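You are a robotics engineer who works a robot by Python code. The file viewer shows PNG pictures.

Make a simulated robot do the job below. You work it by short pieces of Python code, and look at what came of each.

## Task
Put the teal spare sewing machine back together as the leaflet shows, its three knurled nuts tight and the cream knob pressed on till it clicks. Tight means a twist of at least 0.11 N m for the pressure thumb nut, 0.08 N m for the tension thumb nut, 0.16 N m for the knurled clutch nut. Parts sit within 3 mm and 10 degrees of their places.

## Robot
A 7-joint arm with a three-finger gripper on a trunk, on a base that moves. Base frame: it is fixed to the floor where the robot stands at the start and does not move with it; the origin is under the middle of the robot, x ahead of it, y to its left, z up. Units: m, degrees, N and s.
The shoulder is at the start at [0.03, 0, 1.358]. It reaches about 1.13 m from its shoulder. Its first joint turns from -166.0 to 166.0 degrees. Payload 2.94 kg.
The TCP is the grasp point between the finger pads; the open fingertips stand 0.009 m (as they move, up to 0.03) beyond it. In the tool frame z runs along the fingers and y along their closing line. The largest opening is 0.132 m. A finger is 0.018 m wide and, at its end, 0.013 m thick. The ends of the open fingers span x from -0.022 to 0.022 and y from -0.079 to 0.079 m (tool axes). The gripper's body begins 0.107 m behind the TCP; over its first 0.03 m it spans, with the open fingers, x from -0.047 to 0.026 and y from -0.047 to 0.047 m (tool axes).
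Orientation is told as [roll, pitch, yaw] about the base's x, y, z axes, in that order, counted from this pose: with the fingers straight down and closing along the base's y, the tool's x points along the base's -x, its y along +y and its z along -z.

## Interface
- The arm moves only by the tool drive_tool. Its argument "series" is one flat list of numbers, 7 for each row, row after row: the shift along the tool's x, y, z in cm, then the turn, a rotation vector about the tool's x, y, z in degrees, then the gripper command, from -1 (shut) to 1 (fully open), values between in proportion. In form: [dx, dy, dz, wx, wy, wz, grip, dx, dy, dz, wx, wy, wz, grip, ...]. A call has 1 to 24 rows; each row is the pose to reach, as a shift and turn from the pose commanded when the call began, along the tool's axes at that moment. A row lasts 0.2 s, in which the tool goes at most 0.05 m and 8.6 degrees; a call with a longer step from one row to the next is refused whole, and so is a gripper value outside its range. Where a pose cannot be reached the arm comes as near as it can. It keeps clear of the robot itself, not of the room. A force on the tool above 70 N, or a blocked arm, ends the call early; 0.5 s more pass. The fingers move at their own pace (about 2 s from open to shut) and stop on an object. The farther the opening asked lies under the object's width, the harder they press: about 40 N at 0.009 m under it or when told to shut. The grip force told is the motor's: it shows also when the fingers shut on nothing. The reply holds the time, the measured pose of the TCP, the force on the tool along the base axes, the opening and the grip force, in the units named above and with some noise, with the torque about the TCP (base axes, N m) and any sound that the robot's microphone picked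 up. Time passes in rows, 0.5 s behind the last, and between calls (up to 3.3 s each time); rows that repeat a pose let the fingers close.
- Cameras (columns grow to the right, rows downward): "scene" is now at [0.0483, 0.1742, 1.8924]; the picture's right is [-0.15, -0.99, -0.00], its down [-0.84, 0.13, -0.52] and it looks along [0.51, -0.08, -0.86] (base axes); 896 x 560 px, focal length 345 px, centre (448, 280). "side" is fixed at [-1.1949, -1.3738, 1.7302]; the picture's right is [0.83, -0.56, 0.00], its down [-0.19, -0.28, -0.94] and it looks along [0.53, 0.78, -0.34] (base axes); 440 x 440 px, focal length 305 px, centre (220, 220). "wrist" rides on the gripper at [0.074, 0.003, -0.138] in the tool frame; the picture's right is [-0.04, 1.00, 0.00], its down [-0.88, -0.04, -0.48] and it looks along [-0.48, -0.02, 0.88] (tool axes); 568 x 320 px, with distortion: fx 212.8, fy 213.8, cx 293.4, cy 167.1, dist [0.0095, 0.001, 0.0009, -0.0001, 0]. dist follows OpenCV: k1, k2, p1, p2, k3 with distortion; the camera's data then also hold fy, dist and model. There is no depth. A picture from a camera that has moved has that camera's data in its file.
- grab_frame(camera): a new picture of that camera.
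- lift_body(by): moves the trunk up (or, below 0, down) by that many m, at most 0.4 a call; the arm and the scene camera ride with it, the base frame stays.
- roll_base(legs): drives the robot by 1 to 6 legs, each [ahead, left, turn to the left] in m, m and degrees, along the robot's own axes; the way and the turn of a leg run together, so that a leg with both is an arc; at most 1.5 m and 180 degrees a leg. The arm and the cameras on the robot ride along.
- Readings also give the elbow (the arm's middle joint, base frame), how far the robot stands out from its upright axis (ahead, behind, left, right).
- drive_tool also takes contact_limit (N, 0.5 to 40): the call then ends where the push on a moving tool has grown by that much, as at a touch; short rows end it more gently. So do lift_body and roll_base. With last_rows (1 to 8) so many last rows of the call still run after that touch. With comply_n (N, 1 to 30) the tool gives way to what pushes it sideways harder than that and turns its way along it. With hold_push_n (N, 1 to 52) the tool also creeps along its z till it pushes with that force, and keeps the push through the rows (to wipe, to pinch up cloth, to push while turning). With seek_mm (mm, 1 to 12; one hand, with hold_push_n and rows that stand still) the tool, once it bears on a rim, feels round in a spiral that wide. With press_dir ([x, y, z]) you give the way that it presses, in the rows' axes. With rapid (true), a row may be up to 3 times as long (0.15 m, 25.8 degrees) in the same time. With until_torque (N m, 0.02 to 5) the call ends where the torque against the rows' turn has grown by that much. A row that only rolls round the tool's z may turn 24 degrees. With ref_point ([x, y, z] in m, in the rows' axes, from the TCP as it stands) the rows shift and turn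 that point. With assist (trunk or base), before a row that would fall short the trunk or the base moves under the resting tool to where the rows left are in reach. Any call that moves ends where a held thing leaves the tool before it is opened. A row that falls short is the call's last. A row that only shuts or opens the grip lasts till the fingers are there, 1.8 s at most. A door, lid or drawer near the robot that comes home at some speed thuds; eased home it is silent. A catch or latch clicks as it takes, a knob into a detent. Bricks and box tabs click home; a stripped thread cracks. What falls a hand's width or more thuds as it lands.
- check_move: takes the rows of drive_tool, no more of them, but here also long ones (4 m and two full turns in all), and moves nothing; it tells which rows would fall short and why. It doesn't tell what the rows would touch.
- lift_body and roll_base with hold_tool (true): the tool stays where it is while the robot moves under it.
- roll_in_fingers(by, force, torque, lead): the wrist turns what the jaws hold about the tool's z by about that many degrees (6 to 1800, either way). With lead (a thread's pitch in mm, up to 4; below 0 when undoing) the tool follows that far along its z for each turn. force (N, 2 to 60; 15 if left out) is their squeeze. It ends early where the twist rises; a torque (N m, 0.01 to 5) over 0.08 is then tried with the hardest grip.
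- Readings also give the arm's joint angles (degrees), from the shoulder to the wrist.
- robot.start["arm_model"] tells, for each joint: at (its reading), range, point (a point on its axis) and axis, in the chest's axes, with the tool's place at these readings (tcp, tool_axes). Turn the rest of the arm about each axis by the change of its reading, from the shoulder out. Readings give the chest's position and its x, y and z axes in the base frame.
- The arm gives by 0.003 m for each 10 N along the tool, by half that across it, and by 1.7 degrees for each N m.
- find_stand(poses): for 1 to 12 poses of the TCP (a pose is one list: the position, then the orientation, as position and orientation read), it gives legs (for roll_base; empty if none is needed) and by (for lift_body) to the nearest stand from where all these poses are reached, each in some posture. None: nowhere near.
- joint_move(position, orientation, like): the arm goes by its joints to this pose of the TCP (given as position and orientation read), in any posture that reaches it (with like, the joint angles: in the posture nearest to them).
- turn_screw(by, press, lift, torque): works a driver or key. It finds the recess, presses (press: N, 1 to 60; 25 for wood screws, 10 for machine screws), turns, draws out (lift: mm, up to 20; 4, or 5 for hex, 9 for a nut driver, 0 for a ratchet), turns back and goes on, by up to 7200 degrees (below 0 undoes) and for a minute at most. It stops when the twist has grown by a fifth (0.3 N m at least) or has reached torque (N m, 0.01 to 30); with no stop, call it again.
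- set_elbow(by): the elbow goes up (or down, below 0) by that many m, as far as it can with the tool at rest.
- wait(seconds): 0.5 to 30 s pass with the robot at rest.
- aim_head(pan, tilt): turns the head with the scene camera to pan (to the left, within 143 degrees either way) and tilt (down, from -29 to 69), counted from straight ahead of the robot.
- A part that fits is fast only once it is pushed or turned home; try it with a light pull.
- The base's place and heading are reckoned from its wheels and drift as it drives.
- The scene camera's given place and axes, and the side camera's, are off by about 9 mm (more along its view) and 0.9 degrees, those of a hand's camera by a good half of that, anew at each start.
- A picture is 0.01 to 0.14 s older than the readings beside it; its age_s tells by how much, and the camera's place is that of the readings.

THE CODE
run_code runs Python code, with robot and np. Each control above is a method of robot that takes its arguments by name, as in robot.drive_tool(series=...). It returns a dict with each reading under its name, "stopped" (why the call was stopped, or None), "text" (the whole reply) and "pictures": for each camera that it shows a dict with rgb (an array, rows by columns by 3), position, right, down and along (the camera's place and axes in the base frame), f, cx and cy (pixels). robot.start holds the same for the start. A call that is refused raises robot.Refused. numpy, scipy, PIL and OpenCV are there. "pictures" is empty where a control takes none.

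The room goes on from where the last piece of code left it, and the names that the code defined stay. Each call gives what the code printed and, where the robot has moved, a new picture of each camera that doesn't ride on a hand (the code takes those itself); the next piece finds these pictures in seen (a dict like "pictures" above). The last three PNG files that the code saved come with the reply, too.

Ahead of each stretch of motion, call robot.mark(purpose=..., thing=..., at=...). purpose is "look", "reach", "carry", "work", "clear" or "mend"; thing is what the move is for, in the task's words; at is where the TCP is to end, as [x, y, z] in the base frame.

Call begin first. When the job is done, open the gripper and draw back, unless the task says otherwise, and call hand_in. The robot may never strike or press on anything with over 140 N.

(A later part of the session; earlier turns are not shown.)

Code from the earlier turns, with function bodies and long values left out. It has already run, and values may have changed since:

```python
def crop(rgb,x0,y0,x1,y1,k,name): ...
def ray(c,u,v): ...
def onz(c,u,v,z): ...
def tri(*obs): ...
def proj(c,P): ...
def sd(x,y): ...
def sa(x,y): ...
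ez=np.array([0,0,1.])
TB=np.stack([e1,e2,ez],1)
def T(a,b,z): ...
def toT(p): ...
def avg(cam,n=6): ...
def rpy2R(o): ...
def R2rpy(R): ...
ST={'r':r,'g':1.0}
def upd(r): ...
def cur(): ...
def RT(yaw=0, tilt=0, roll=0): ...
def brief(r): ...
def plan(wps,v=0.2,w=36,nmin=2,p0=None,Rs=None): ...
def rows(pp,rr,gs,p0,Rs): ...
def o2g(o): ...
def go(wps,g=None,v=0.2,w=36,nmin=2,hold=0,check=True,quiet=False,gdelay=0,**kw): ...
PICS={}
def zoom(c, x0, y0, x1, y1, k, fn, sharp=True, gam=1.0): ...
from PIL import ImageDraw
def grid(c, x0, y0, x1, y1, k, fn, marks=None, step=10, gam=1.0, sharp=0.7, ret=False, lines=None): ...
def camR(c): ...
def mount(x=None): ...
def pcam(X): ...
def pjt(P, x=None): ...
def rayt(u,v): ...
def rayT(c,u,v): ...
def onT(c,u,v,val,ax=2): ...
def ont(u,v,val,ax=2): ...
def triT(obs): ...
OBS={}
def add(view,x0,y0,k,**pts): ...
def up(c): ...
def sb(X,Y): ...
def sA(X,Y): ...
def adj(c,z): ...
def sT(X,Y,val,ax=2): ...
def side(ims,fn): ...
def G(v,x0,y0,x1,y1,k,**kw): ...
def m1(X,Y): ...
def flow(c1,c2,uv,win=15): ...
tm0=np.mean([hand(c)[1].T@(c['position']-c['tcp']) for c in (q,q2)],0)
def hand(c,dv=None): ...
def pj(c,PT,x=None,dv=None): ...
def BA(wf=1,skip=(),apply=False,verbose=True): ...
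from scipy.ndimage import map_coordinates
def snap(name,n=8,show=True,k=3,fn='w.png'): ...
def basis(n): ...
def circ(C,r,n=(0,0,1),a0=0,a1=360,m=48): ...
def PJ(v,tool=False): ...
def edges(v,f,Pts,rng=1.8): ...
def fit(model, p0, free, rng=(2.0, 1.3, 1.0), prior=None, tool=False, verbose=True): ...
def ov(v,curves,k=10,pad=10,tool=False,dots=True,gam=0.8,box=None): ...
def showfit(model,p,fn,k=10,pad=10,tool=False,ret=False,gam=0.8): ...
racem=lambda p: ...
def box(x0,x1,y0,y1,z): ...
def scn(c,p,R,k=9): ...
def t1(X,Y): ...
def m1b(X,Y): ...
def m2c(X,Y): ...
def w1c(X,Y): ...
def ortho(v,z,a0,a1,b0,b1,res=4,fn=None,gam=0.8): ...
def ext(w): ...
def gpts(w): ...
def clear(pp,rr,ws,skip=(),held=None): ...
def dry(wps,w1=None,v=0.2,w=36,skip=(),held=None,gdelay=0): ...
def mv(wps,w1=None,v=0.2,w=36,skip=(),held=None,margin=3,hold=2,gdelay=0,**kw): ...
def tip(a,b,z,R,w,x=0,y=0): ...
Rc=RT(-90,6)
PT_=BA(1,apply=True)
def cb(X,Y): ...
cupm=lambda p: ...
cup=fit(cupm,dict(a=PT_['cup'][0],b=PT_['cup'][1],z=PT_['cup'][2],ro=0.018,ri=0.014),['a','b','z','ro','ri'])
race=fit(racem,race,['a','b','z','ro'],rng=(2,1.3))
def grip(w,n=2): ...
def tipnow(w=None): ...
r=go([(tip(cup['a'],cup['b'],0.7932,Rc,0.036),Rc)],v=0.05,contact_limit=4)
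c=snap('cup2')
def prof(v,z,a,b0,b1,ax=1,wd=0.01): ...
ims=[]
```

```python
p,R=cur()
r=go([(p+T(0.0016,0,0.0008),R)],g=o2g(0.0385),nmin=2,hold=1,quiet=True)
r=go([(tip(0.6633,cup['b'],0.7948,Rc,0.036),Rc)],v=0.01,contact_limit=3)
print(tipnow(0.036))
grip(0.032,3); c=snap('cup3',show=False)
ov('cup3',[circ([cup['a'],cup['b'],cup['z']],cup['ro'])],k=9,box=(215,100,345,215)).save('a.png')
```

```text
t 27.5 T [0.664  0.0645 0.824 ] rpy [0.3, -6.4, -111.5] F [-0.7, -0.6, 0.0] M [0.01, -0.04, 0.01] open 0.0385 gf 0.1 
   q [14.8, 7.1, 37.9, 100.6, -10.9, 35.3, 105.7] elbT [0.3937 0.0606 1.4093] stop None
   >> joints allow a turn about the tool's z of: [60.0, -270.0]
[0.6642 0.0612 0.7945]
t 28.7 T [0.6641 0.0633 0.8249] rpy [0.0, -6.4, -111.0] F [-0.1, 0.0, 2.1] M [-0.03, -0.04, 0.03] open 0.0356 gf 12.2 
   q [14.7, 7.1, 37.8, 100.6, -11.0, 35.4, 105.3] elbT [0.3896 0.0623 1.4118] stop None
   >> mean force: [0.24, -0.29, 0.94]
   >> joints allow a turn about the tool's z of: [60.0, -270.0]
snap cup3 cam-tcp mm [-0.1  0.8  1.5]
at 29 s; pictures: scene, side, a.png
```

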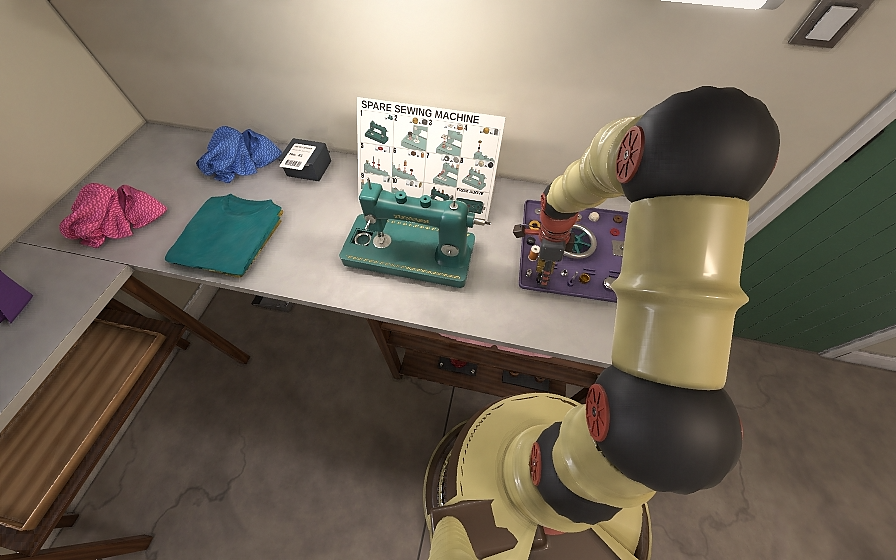

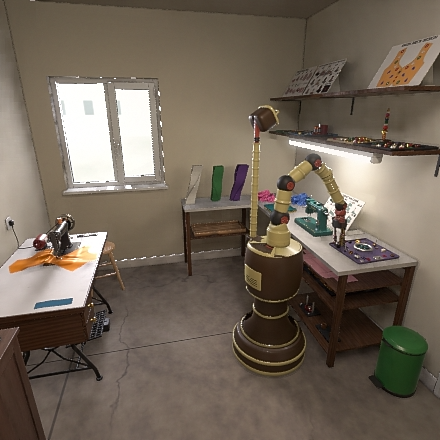

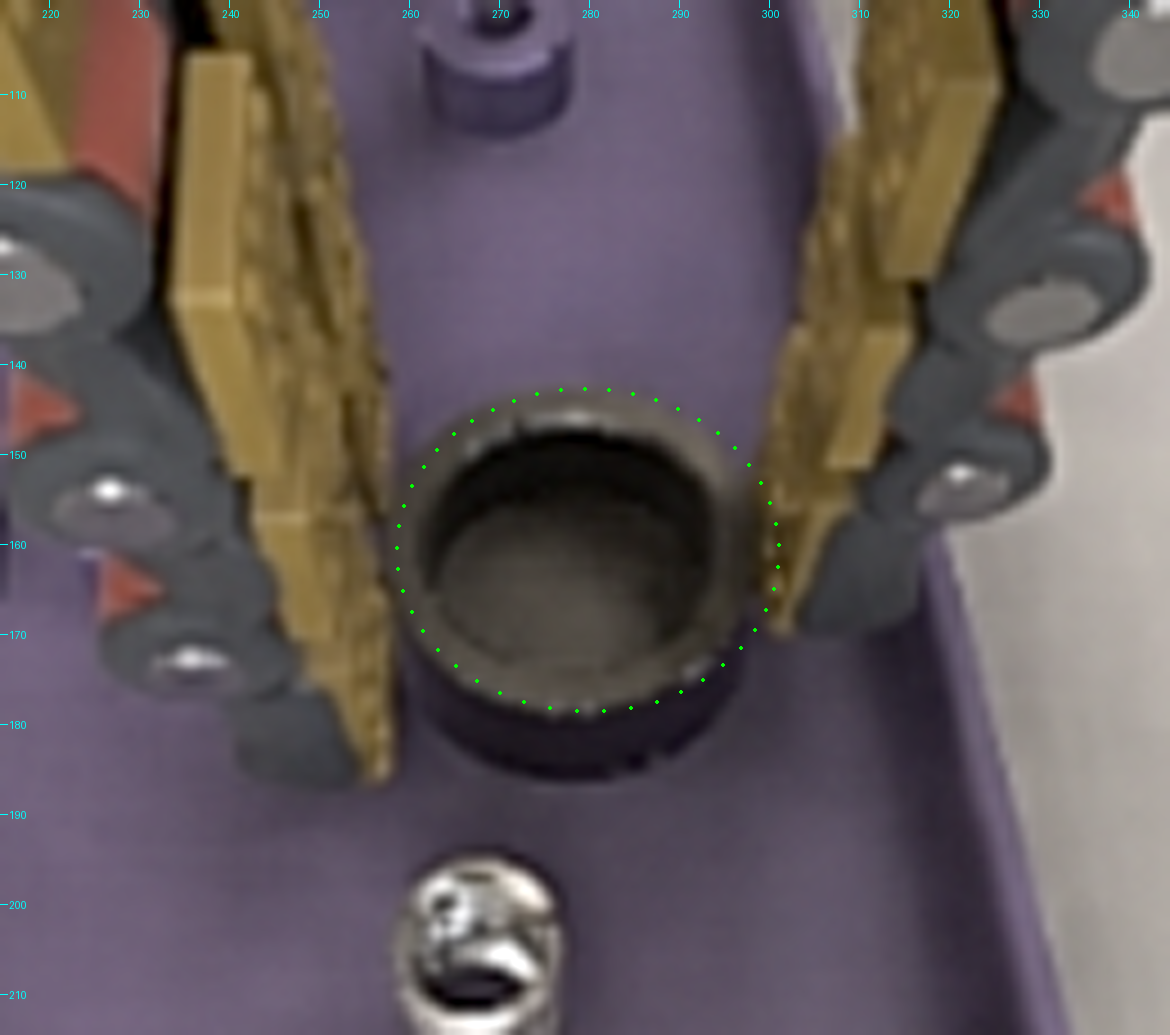

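```python
def T2tool(c,P): p,R=hand(c); return (np.asarray(P)@TB.T-p)@R
def tool2T(c,P): p,R=hand(c); return (p+np.asarray(P)@R.T)@TB
def one(v,rs,arc=(0,360)): return lambda p:[(v,circ([p['a'],p['b'],p['z']],p[k],a0=arc[0],a1=arc[1])) for k in rs]
f=fit(one('cup3',['ro','ri']),dict(cup,a=cup['a']+0.001),['a','b'])
HELD={'c':T2tool(PICS['cup3'],[f['a'],f['b'],f['z']]),'n':hand(PICS['cup3'])[1].T@ez,'h':0.016,'r':0.018}; print(HELD)
def heldpts(H=None):
    H=H or HELD; return np.vstack([circ(H['c']-H['n']*t,H['r'],H['n'],m=16) for t in np.linspace(0,H['h'],3)])
def put(a,b,z,R,H=None):   # TCP so that the held part's top centre is at a,b,z
    H=H or HELD; return T(a,b,z)-R@H['c']
Rr=RT(-90,6.4)
robot.mark(purpose='carry',thing='steel hook cup',at=list(put(race['a'],race['b'],0.826,Rr)))
p,R=cur()
mv([(p+T(-0.003,0,0.035),R),(T(0.56,0.15,0.89),Rr),(T(0.525,0.38,0.90),Rr),(T(0.535,0.57,0.90),Rr),(T(0.61,0.615,0.89),Rr),(put(race['a'],race['b']+0.004,0.85,Rr),Rr)],held=heldpts(),skip=('table',),v=0.22)
c=snap('race1')
```

```text
{'a': 0.6645, 'b': 0.0605, 'z': 0.7987, 'ro': 0.0178, 'ri': 0.0143} rms px 0.3
{'c': array([0.    , 0.0004, 0.0263]), 'n': array([-0.1105,  0.0012, -0.9939]), 'h': 0.016, 'r': 0.018}
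clearance mm {'arm': 8.7, 'head': 9.7, 'springP': 12.1, 'bed': 14.0, 'spool': 17.5, 'stud': 18.5}
t 34.4 T [0.6707 0.5931 0.8764] rpy [0.2, -6.4, -111.5] F [-0.5, -0.5, 0.8] M [0.0, 0.0, 0.02] open 0.0356 gf 12.1 
   q [-28.7, 42.9, 18.4, 55.0, -4.6, 68.1, 142.1] elbT [0.4157 0.3192 1.295 ] stop None
   >> mean force: [0.34, -0.11, -0.4]
   >> joints allow a turn about the tool's z of: [30.0, -310.0]
snap race1 cam-tcp mm [ 1.4 -1.5  1.7]
at 34 s; pictures: scene, side, w.png
```

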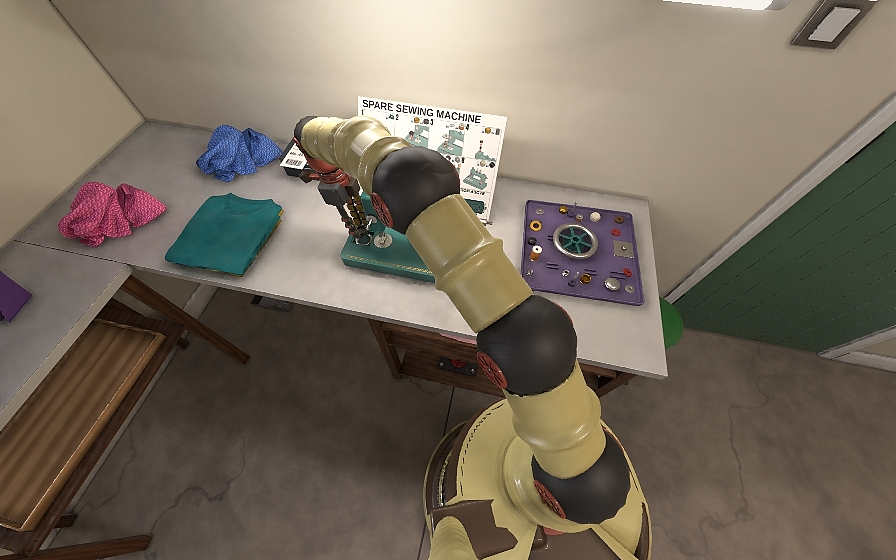

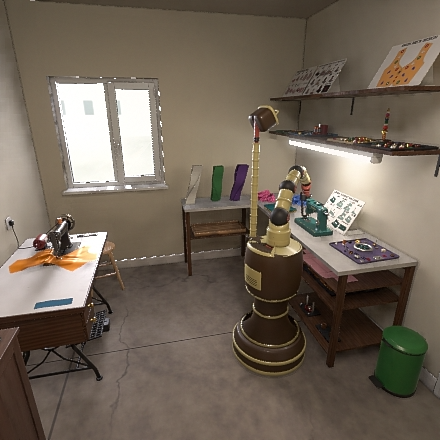

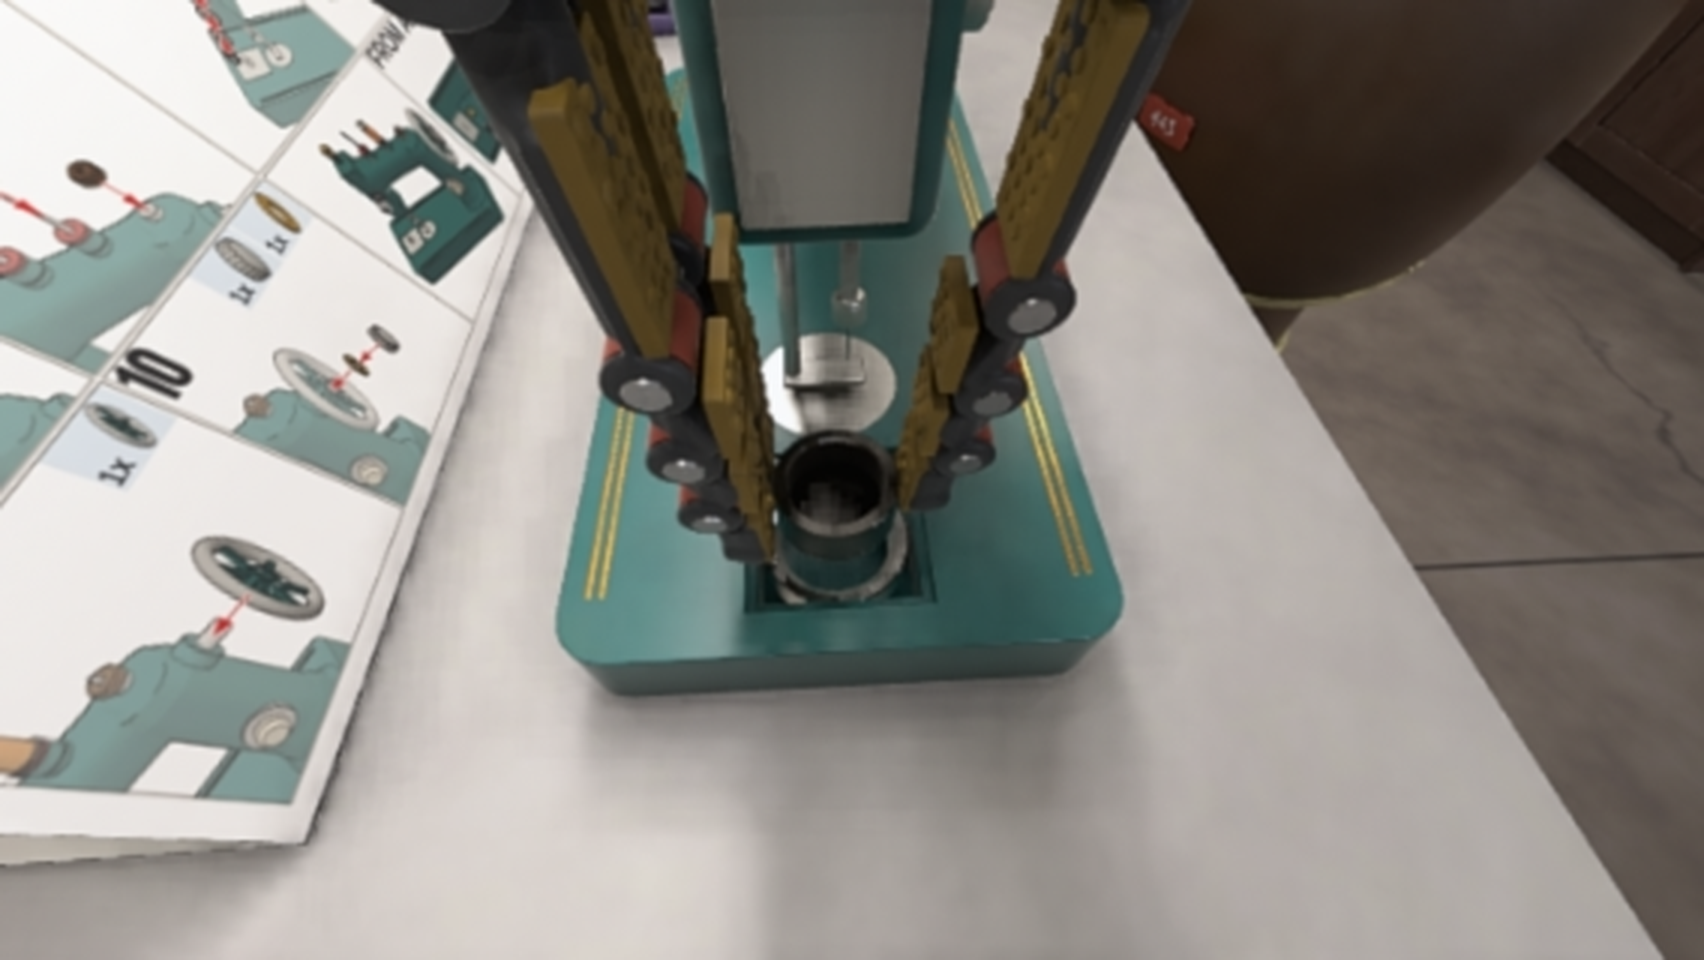

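```python
c=PICS['race1']
Hc=tool2T(c,HELD['c']); print(Hc,hand(c)[1]@HELD['n'])
def sq(a,b,z,h,ang=0,m=12):
    t=np.linspace(-1,1,m); o=np.ones(m); Q=np.vstack([np.c_[t,o],np.c_[o,-t],np.c_[-t,-o],np.c_[-o,t]])*h
    ca,sa_=np.cos(ang),np.sin(ang); return np.c_[a+Q[:,0]*ca-Q[:,1]*sa_,b+Q[:,0]*sa_+Q[:,1]*ca,np.full(len(Q),z)]
a=ov('race1',[circ(Hc,0.0178),circ([race['a'],race['b'],race['z']],race['ro']),sq(race['a'],race['b'],0.820,0.029)],k=9,box=(235,105,325,215),gam=0.55)
b=G('race1',235,105,325,215,9,gam=0.55)
side([a,b],'a.png')
side([G('race1',180,160,230,225,10),G('race1',335,160,385,225,10)],'b.png')
```

```text
[0.6712 0.5902 0.8502] [-0.004   0.0012  1.    ]
at 34 s; pictures: a.png, b.png
```

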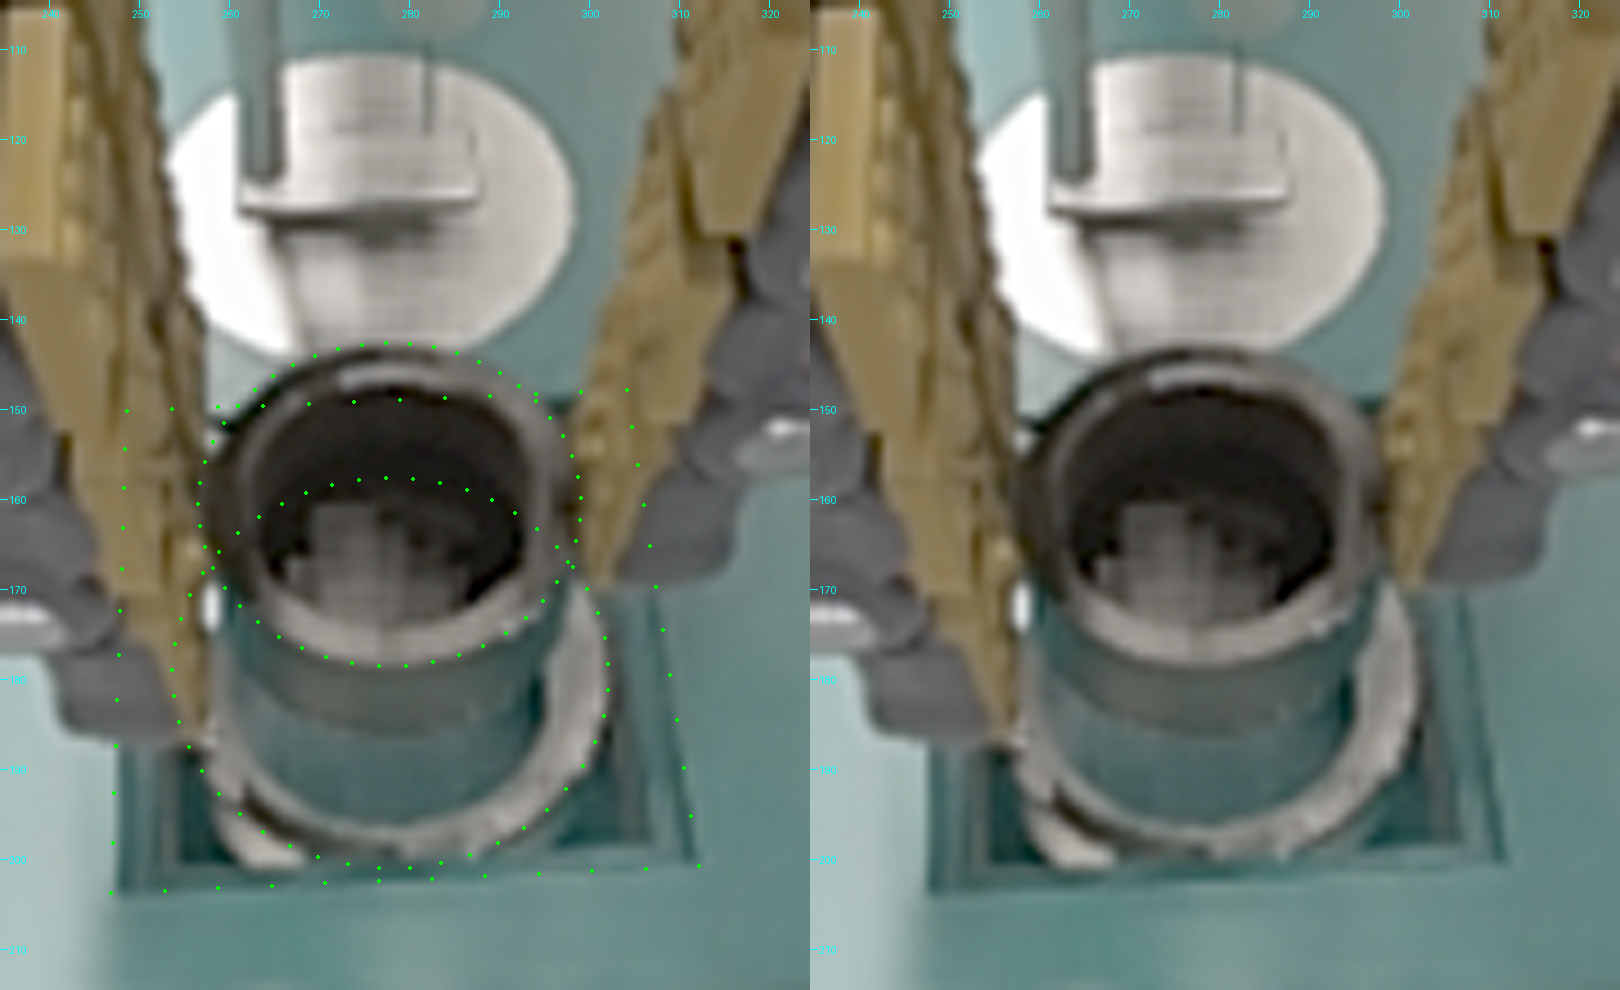

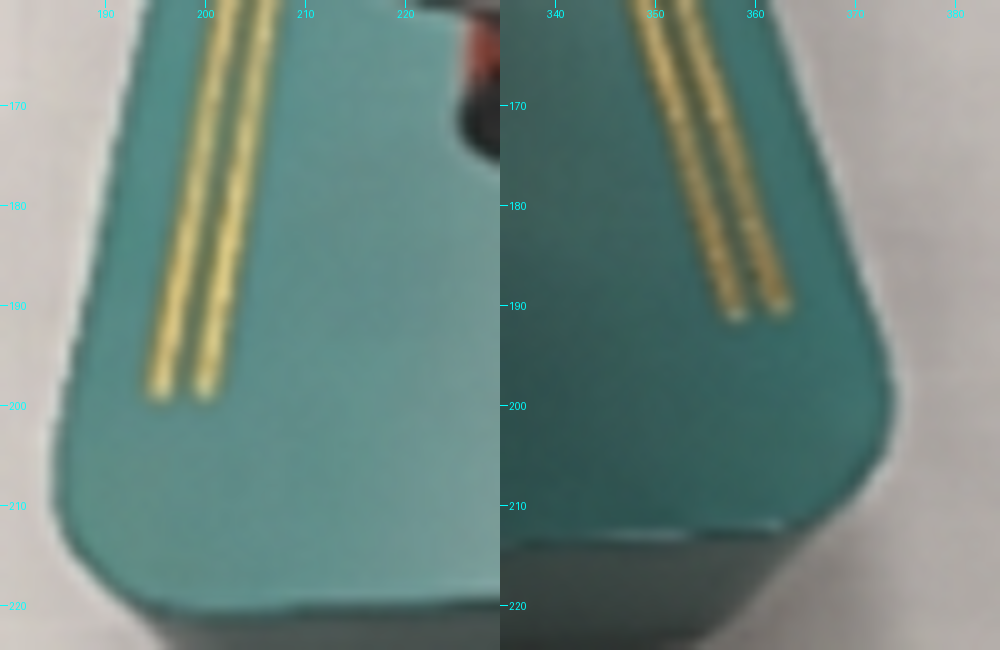

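```python
def rel(*dTs,**kw):
    p,R=cur(); kw.setdefault('check',False); return go([(p+T(*d),R) for d in dTs],**kw)
OBS['gL1']={'race1':(358.2,191.6),'m1':m1(107,1109)}; OBS['gL2']={'race1':(362.5,191.0),'m1':m1(107,1124)}
OBS['pFL']={'race1':(247.7,203.7),'m1':m1(116,763)}; OBS['pNL']={'race1':(311.5,200.3),'m1':m1(98,945)}
OBS['nplate']['race1']=(275.5,127.7)
for n in ('gL1','gL2','pFL','pNL','nplate'): print(n,triT(OBS[n]))
A=onT(c,247.7,203.7,0.8205);B=onT(c,311.5,200.3,0.8205);C=onT(c,297,149.3,0.8205); print(A,B,C, onT(c,200,199.7,0.8205),onT(c,358.2,191.6,0.8205))
tgt=np.array([(A[0]+B[0])/2,((A[1]+B[1])/2+C[1])/2]); print(tgt)
d=tgt-Hc[:2]
robot.mark(purpose='carry',thing='steel hook cup',at=list(put(race['a'],race['b'],0.827,Rr)))
r=rel((d[0],d[1],-0.012),(d[0],d[1],-0.030),v=0.03,contact_limit=2.5)
c=snap('race2',show=False); Hc=tool2T(c,HELD['c']); print(Hc,tipnow())
ov('race2',[circ(Hc,0.0178),circ([race['a'],race['b'],race['z']],race['ro']),sq(race['a'],race['b'],0.820,0.029)],k=9,box=(225,105,335,215),gam=0.55).save('a.png')
```

```text
gL1 [0.5991 0.6088 0.8197]
gL2 [0.5953 0.6084 0.82  ]
pFL [0.6991 0.6158 0.8203]
pNL [0.6424 0.6153 0.8201]
nplate [0.6699 0.5274 0.819 ]
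[0.6991 0.6158 0.8205] [0.6426 0.6153 0.8205] [0.6497 0.5595 0.8205] [0.742  0.61   0.8205] [0.5994 0.6091 0.8205]
[0.6709 0.5875]
t 36.5 T [0.6707 0.591  0.8496] rpy [0.1, -6.5, -111.5] F [-2.2, 0.0, -1.1] M [0.04, 0.1, 0.07] open 0.0356 gf 11.5 
   q [-28.5, 44.0, 19.4, 55.3, -4.6, 66.0, 142.1] elbT [0.4197 0.3254 1.2853] stop stopped in row 7: the force on the tool changed by as much as was asked; the commanded pose now lies on the row's line, as far along as the tool got
   >> joints allow a turn about the tool's z of: [30.0, -310.0]
   >> stopped in row 7: the force on the tool changed by as much as was asked; the commanded pose now lies on the row's line, as far along as the tool got
snap race2 cam-tcp mm [-0.7 -0.5  2. ]
[0.6711 0.5881 0.8234] [0.6708 0.5877 0.8201]
at 37 s; pictures: scene, side, a.png
```

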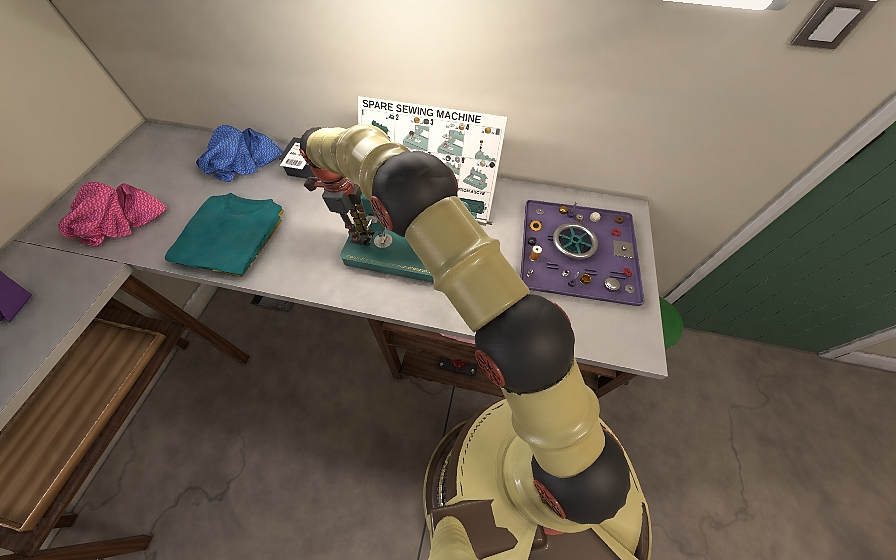

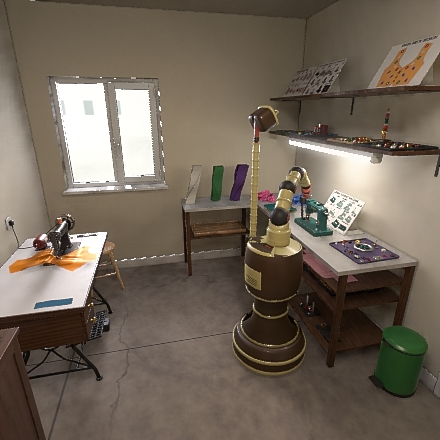

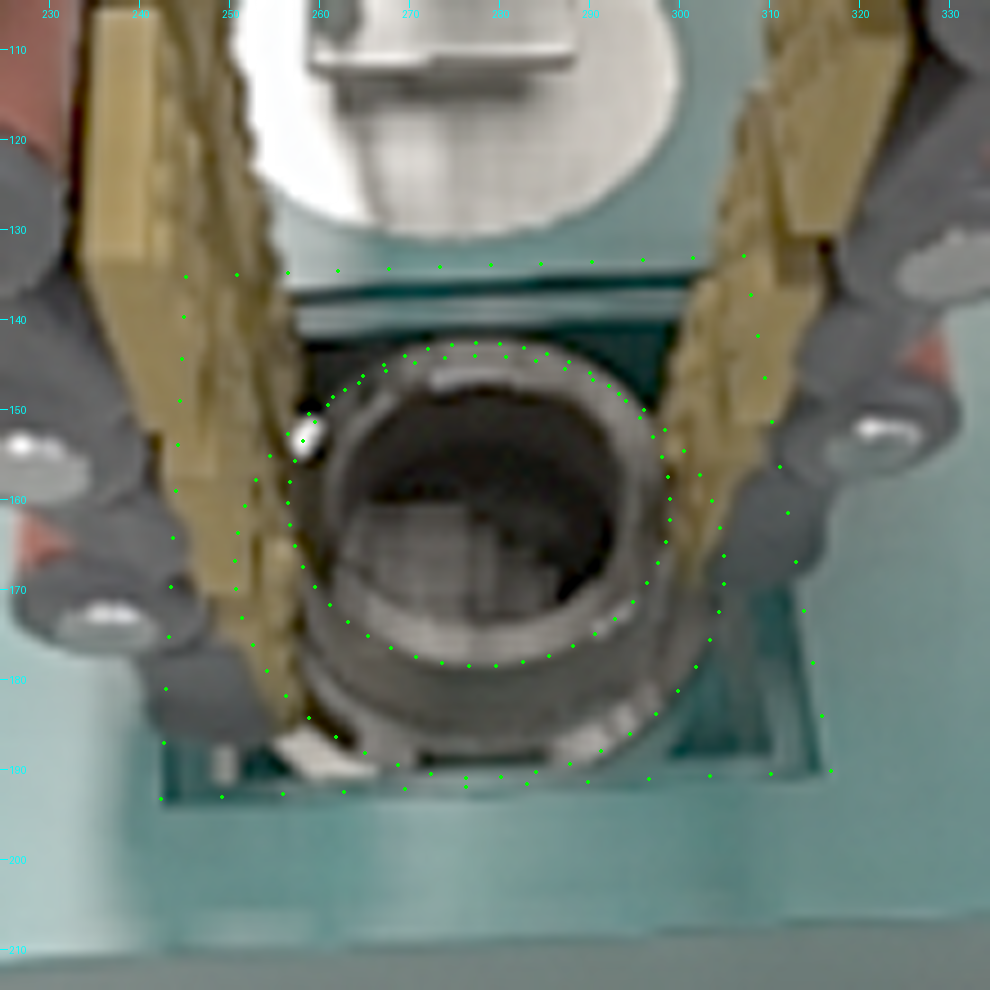

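```python
robot.mark(purpose='clear',thing='steel hook cup',at=list(cur()[0]+T(0,0.004,0.04)))
r=rel((0,0,0.0012),g=o2g(0.0395),nmin=2,hold=2)
r=rel((0,0.004,0.038),v=0.1,hold=2,g=o2g(0.0395))
c=snap('race3',show=False)
side([ov('race3',[circ([0.671,0.587,0.812],0.0178),sq(0.671,0.587,0.820,0.0285)],k=10,box=(235,125,325,215),gam=0.55),G('race3',235,125,325,215,10,gam=0.55)],'a.png')
```

```text
t 37.9 T [0.6707 0.5905 0.8522] rpy [0.6, -6.5, -111.5] F [-1.2, 0.1, 1.4] M [0.0, -0.02, -0.04] open 0.0397 gf 0.1 
   q [-28.6, 43.5, 19.5, 55.6, -4.9, 65.7, 142.3] elbT [0.4194 0.3215 1.2874] stop None
   >> mean force: [-0.15, 0.4, 0.42]
   >> joints allow a turn about the tool's z of: [30.0, -310.0]
t 39.0 T [0.6705 0.5936 0.8915] rpy [0.6, -6.5, -111.5] F [0.4, -0.1, 0.1] M [-0.02, 0.02, 0.02] open 0.0397 gf 0.1 
   q [-28.8, 42.3, 17.8, 54.9, -4.8, 69.3, 142.2] elbT [0.4112 0.3196 1.3028] stop None
   >> mean force: [-0.21, 0.08, -0.17]
   >> joints allow a turn about the tool's z of: [30.0, -310.0]
snap race3 cam-tcp mm [ 0.1 -0.5  1. ]
at 39 s; pictures: scene, side, a.png
```

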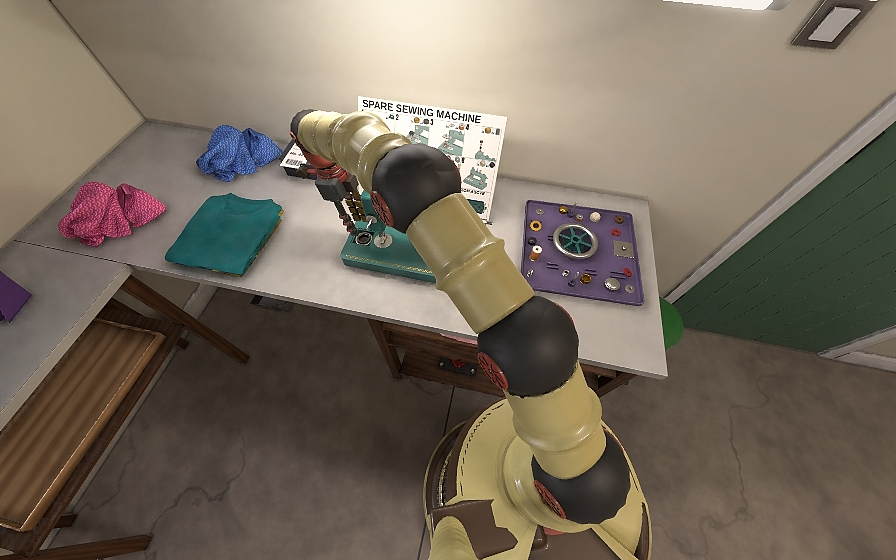

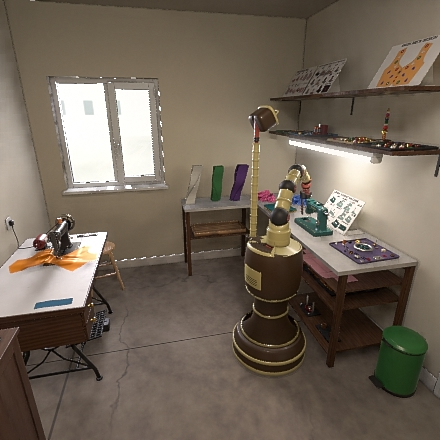

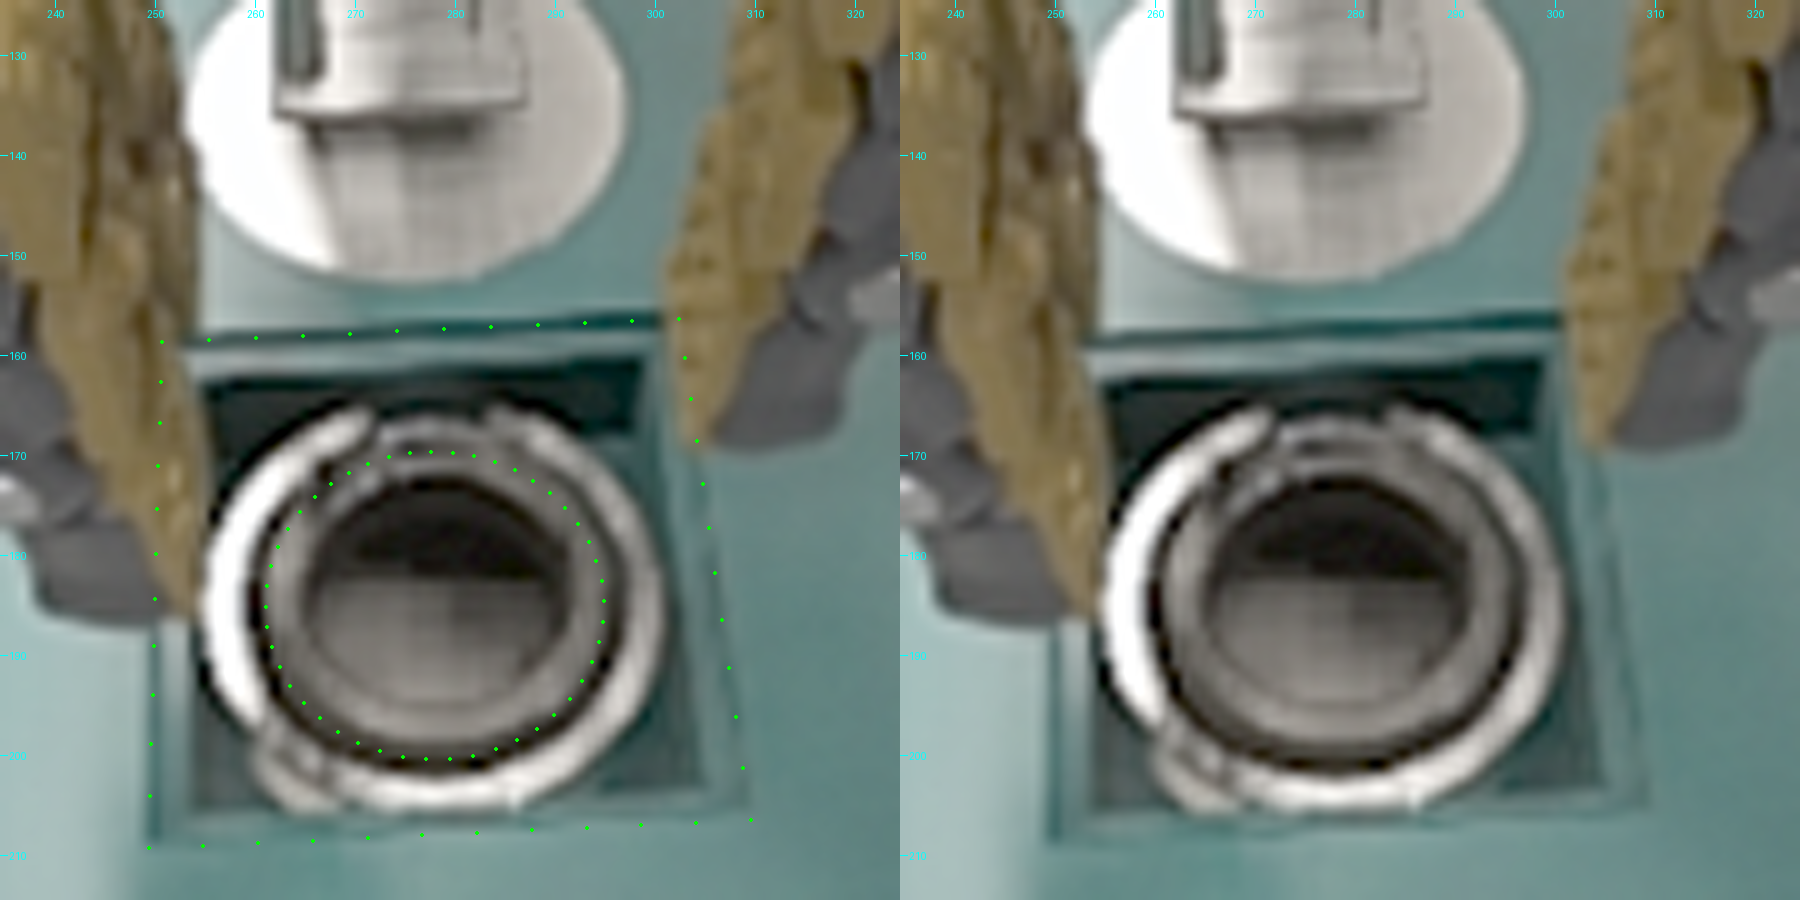

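```python
f=fit(one('race3',['ro','ri']),dict(cup,a=0.671,b=0.587,z=0.8125),['a','b']); CUP=f
brm=lambda p:[(v,circ([p['a'],p['b'],p['z']],p['ro'],a0=a0,a1=a1)) for v,a0,a1 in (('tray1',0,360),('cup1',180,360),('cup2',190,350))]
br=fit(brm,dict(a=0.6902,b=-0.0508,z=0.7965,ro=0.013),['a','b','z','ro'])
robot.mark(purpose='reach',thing='brass bobbin case',at=list(tip(br['a'],br['b'],br['z']-0.004,Rr,0.027)))
mv([(T(0.61,0.615,0.895),Rr),(T(0.535,0.57,0.90),Rr),(T(0.525,0.38,0.90),Rr),(T(0.56,0.12,0.90),Rr),(T(0.67,-0.055,0.895),Rr),(tip(br['a'],br['b'],0.825,Rr,0.036),Rr)],w1=0.036,v=0.23)
c=snap('br1',show=False)
f=fit(one('br1',['ro'],(170,370)),br,['a','b'])
side([ov('br1',[circ([f['a'],f['b'],f['z']],f['ro'])],k=8,box=(215,105,345,215),gam=0.7)]+showfit(brm,br,None,ret=True,k=7),'a.png')
```

```text
{'a': 0.6708, 'b': 0.586, 'z': 0.8125, 'ro': 0.0178, 'ri': 0.0143} rms px 0.34
{'a': 0.6909, 'b': -0.0512, 'z': 0.7933, 'ro': 0.0132} rms px 0.3
clearance mm {'arm': 14.9, 'head': 15.9, 'stud': 18.4, 'pinN': 18.8}
t 46.5 T [ 0.6906 -0.0461  0.8477] rpy [-0.1, -6.1, -111.5] F [0.4, -0.3, 0.8] M [0.01, -0.02, 0.01] open 0.0357 gf 0.0 
   q [27.5, 8.3, 35.9, 96.6, -9.7, 39.0, 91.5] elbT [0.3957 0.0111 1.4122] stop None
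   >> mean force: [0.0, 0.11, -0.19]
   >> joints allow a turn about the tool's z of: [80.0, -260.0]
snap br1 cam-tcp mm [-0.8 -0.3  3.4]
{'a': 0.6912, 'b': -0.0513, 'z': 0.7933, 'ro': 0.0132} rms px 0.26
at 46 s; pictures: scene, side, a.png
```

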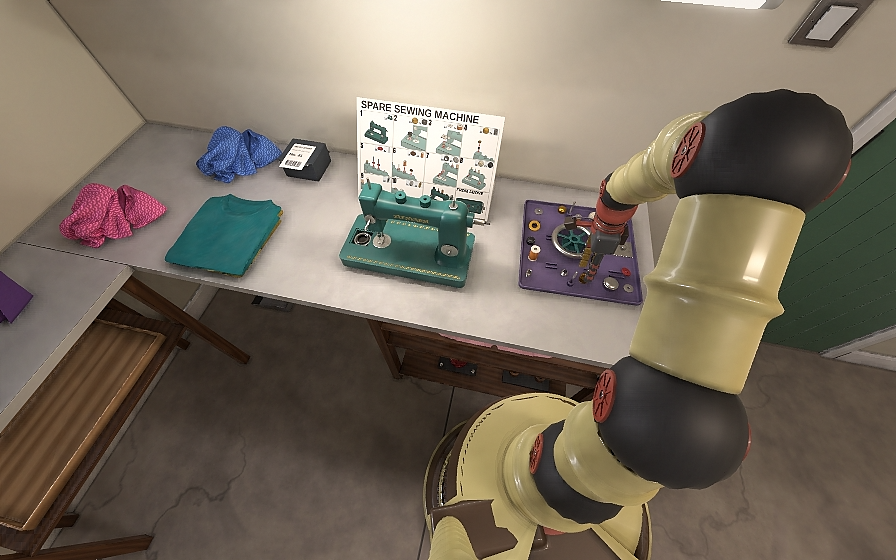

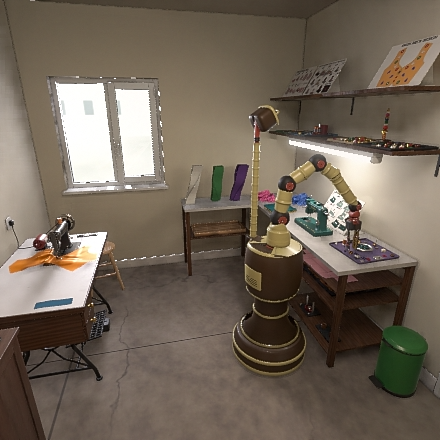

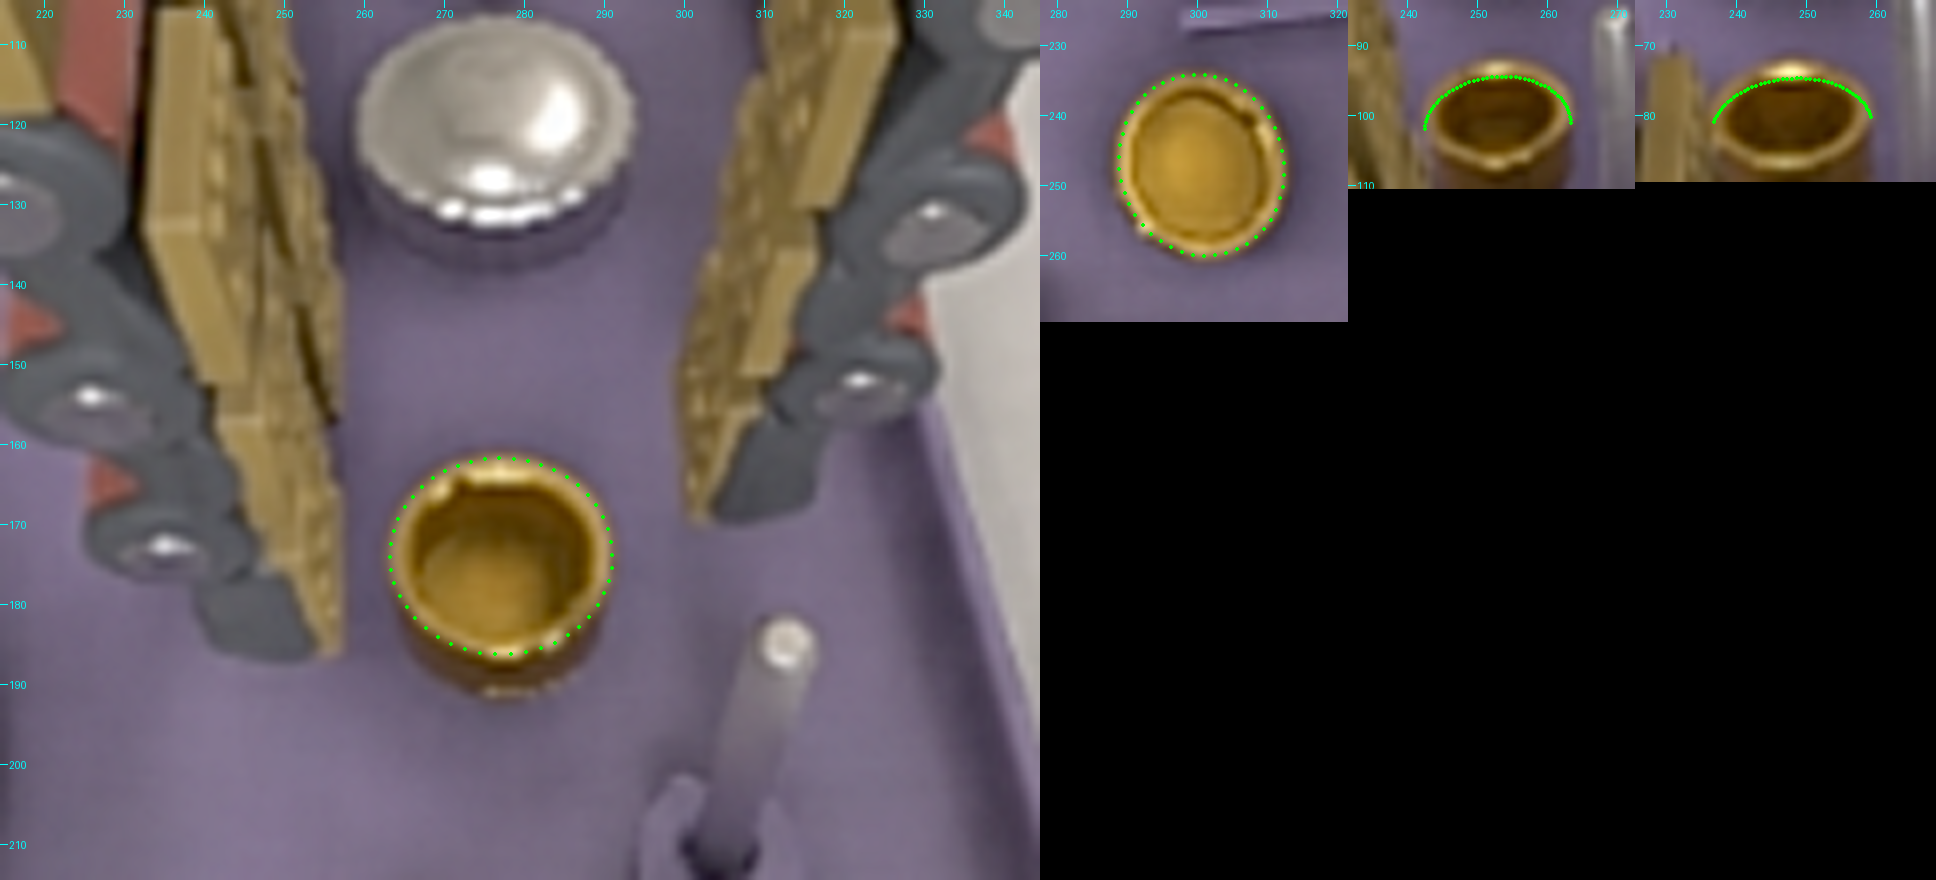

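```python
print(ST['r']['text'])
r=upd(robot.wait(seconds=0.6)); print(r['text'])
c=snap('br2',show=False); c1=PICS['br1']
print('dTCP',(c['tcp']-c1['tcp'])*1e3,'dcam',(c['position']-c1['position'])*1e3)
uv=np.array([(277,174),(312.6,184.5),(276,120)],float); print(flow(c1,c,uv))
br.update(z=0.7965,ro=0.013)
for v in ('br1','br2'): f=fit(one(v,['ro'],(170,370)),dict(br,b=-0.0495),['a','b'],rng=(1.3,1))
```

```text
time: 46.5
position: [0.6267, -0.2938, 0.8477]
orientation: [-0.1, -6.1, -111.5]
contact_force: [0.4, -0.3, 0.8]
mean force: [0.0, 0.11, -0.19]
ft_torque: [0.01, -0.02, 0.01]
opening: 0.0357
grasp_force: 0.0
joint angles: [27.5, 8.3, 35.9, 96.6, -9.7, 39.0, 91.5]
elbow: [0.3727, -0.1334, 1.4122]
joints allow a turn about the tool's z of: [80.0, -260.0]
trunk travel left (down, up): [-0.123, 0.417]
robot x, y, heading: [0.1501, -0.0316, -0.1]
stands out: [0.551, 0.282, 0.272, 0.301]
chest position: [0.1538, -0.0318, 1.0581]
chest axes: [[1.0, 0.0006, -0.0038], [-0.0006, 1.0, 0.0008], [0.0038, -0.0008, 1.0]]
head pan, tilt: [-8.9, 58.6]
time: 47.1
position: [0.6267, -0.2938, 0.8476]
orientation: [-0.1, -6.1, -111.4]
contact_force: [0.1, 0.7, -0.3]
mean force: [0.15, -0.18, 0.24]
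ft_torque: [0.01, -0.01, -0.04]
opening: 0.0357
grasp_force: 0.2
joint angles: [27.5, 8.3, 35.9, 96.6, -9.7, 39.0, 91.5]
elbow: [0.3727, -0.1334, 1.4122]
trunk travel left (down, up): [-0.123, 0.417]
robot x, y, heading: [0.1501, -0.0316, -0.1]
stands out: [0.551, 0.282, 0.272, 0.301]
chest position: [0.1538, -0.0319, 1.0581]
chest axes: [[1.0, 0.0006, -0.0039], [-0.0006, 1.0, 0.0009], [0.0039, -0.0009, 1.0]]
head pan, tilt: [-8.9, 58.6]
snap br2 cam-tcp mm [-0.7 -0.3  3.5]
dTCP [ 0.   0.  -0.1] dcam [ 0.  -0.1  0. ]
[[ 0.078  -0.56  ]
 [-0.0866 -0.1269]
 [-0.295  -0.1486]]
{'a': 0.6913, 'b': -0.0495, 'z': 0.7965, 'ro': 0.013} rms px 0.26
{'a': 0.6913, 'b': -0.0496, 'z': 0.7965, 'ro': 0.013} rms px 0.21
at 47 s; pictures: scene, side
```

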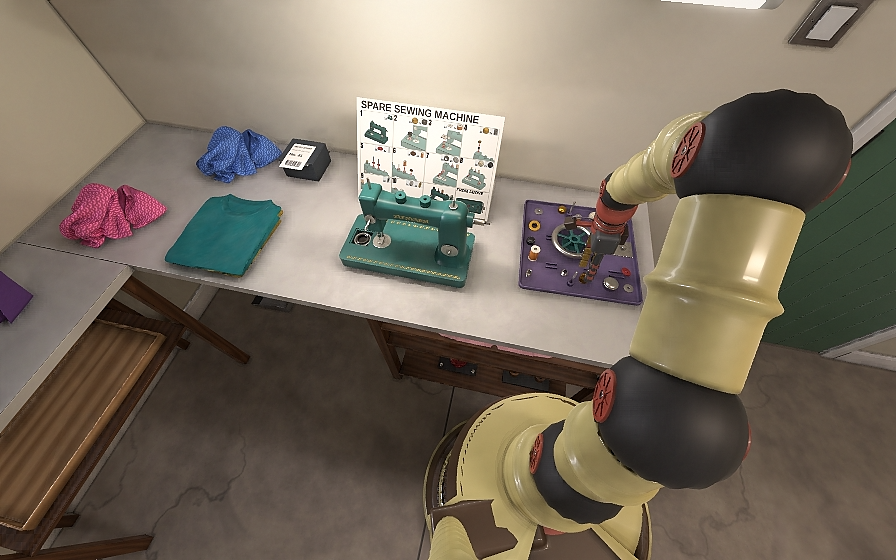

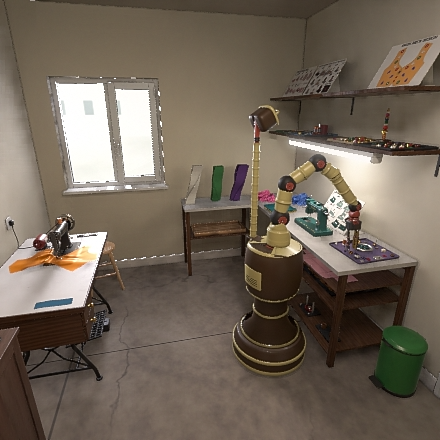

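```python
ns=['pinN','hub','brown','feltF','discN','bob','plFL','plNL','rB4','rA1','feltN']
c=PICS['br2']
P=np.array([PT_[n] for n in ns])
dv=np.r_[c['position']-c['Rh']@tm0-c['tcp'],0,0,0]
im=G('br2',0,40,380,290,4,marks=pj(c,P),gam=0.8); d=ImageDraw.Draw(im)
for u,v in pj(c,P,dv=dv): d.ellipse([(u+.5)*4-2,(v-40+.5)*4-2,(u+.5)*4+2,(v-40+.5)*4+2],fill='blue')
im.save('a.png'); print(np.c_[pj(c,P),pj(c,P,dv=dv)].round(1))
```

```text
[[313.4 181.6 312.  184.9]
 [126.2 210.3 127.8 212.5]
 [ 66.3 108.2  68.  110.7]
 [111.2 116.5 112.4 118.9]
 [273.3  93.2 273.   95.6]
 [ 17.5 206.4  20.4 208.5]
 [137.4 122.  138.3 124.4]
 [186.1 118.4 186.5 120.9]
 [249.4  99.6 249.2 102. ]
 [240.3 179.8 240.2 182. ]
 [233.6  95.  233.5  97.5]]
at 47 s; pictures: a.png
```

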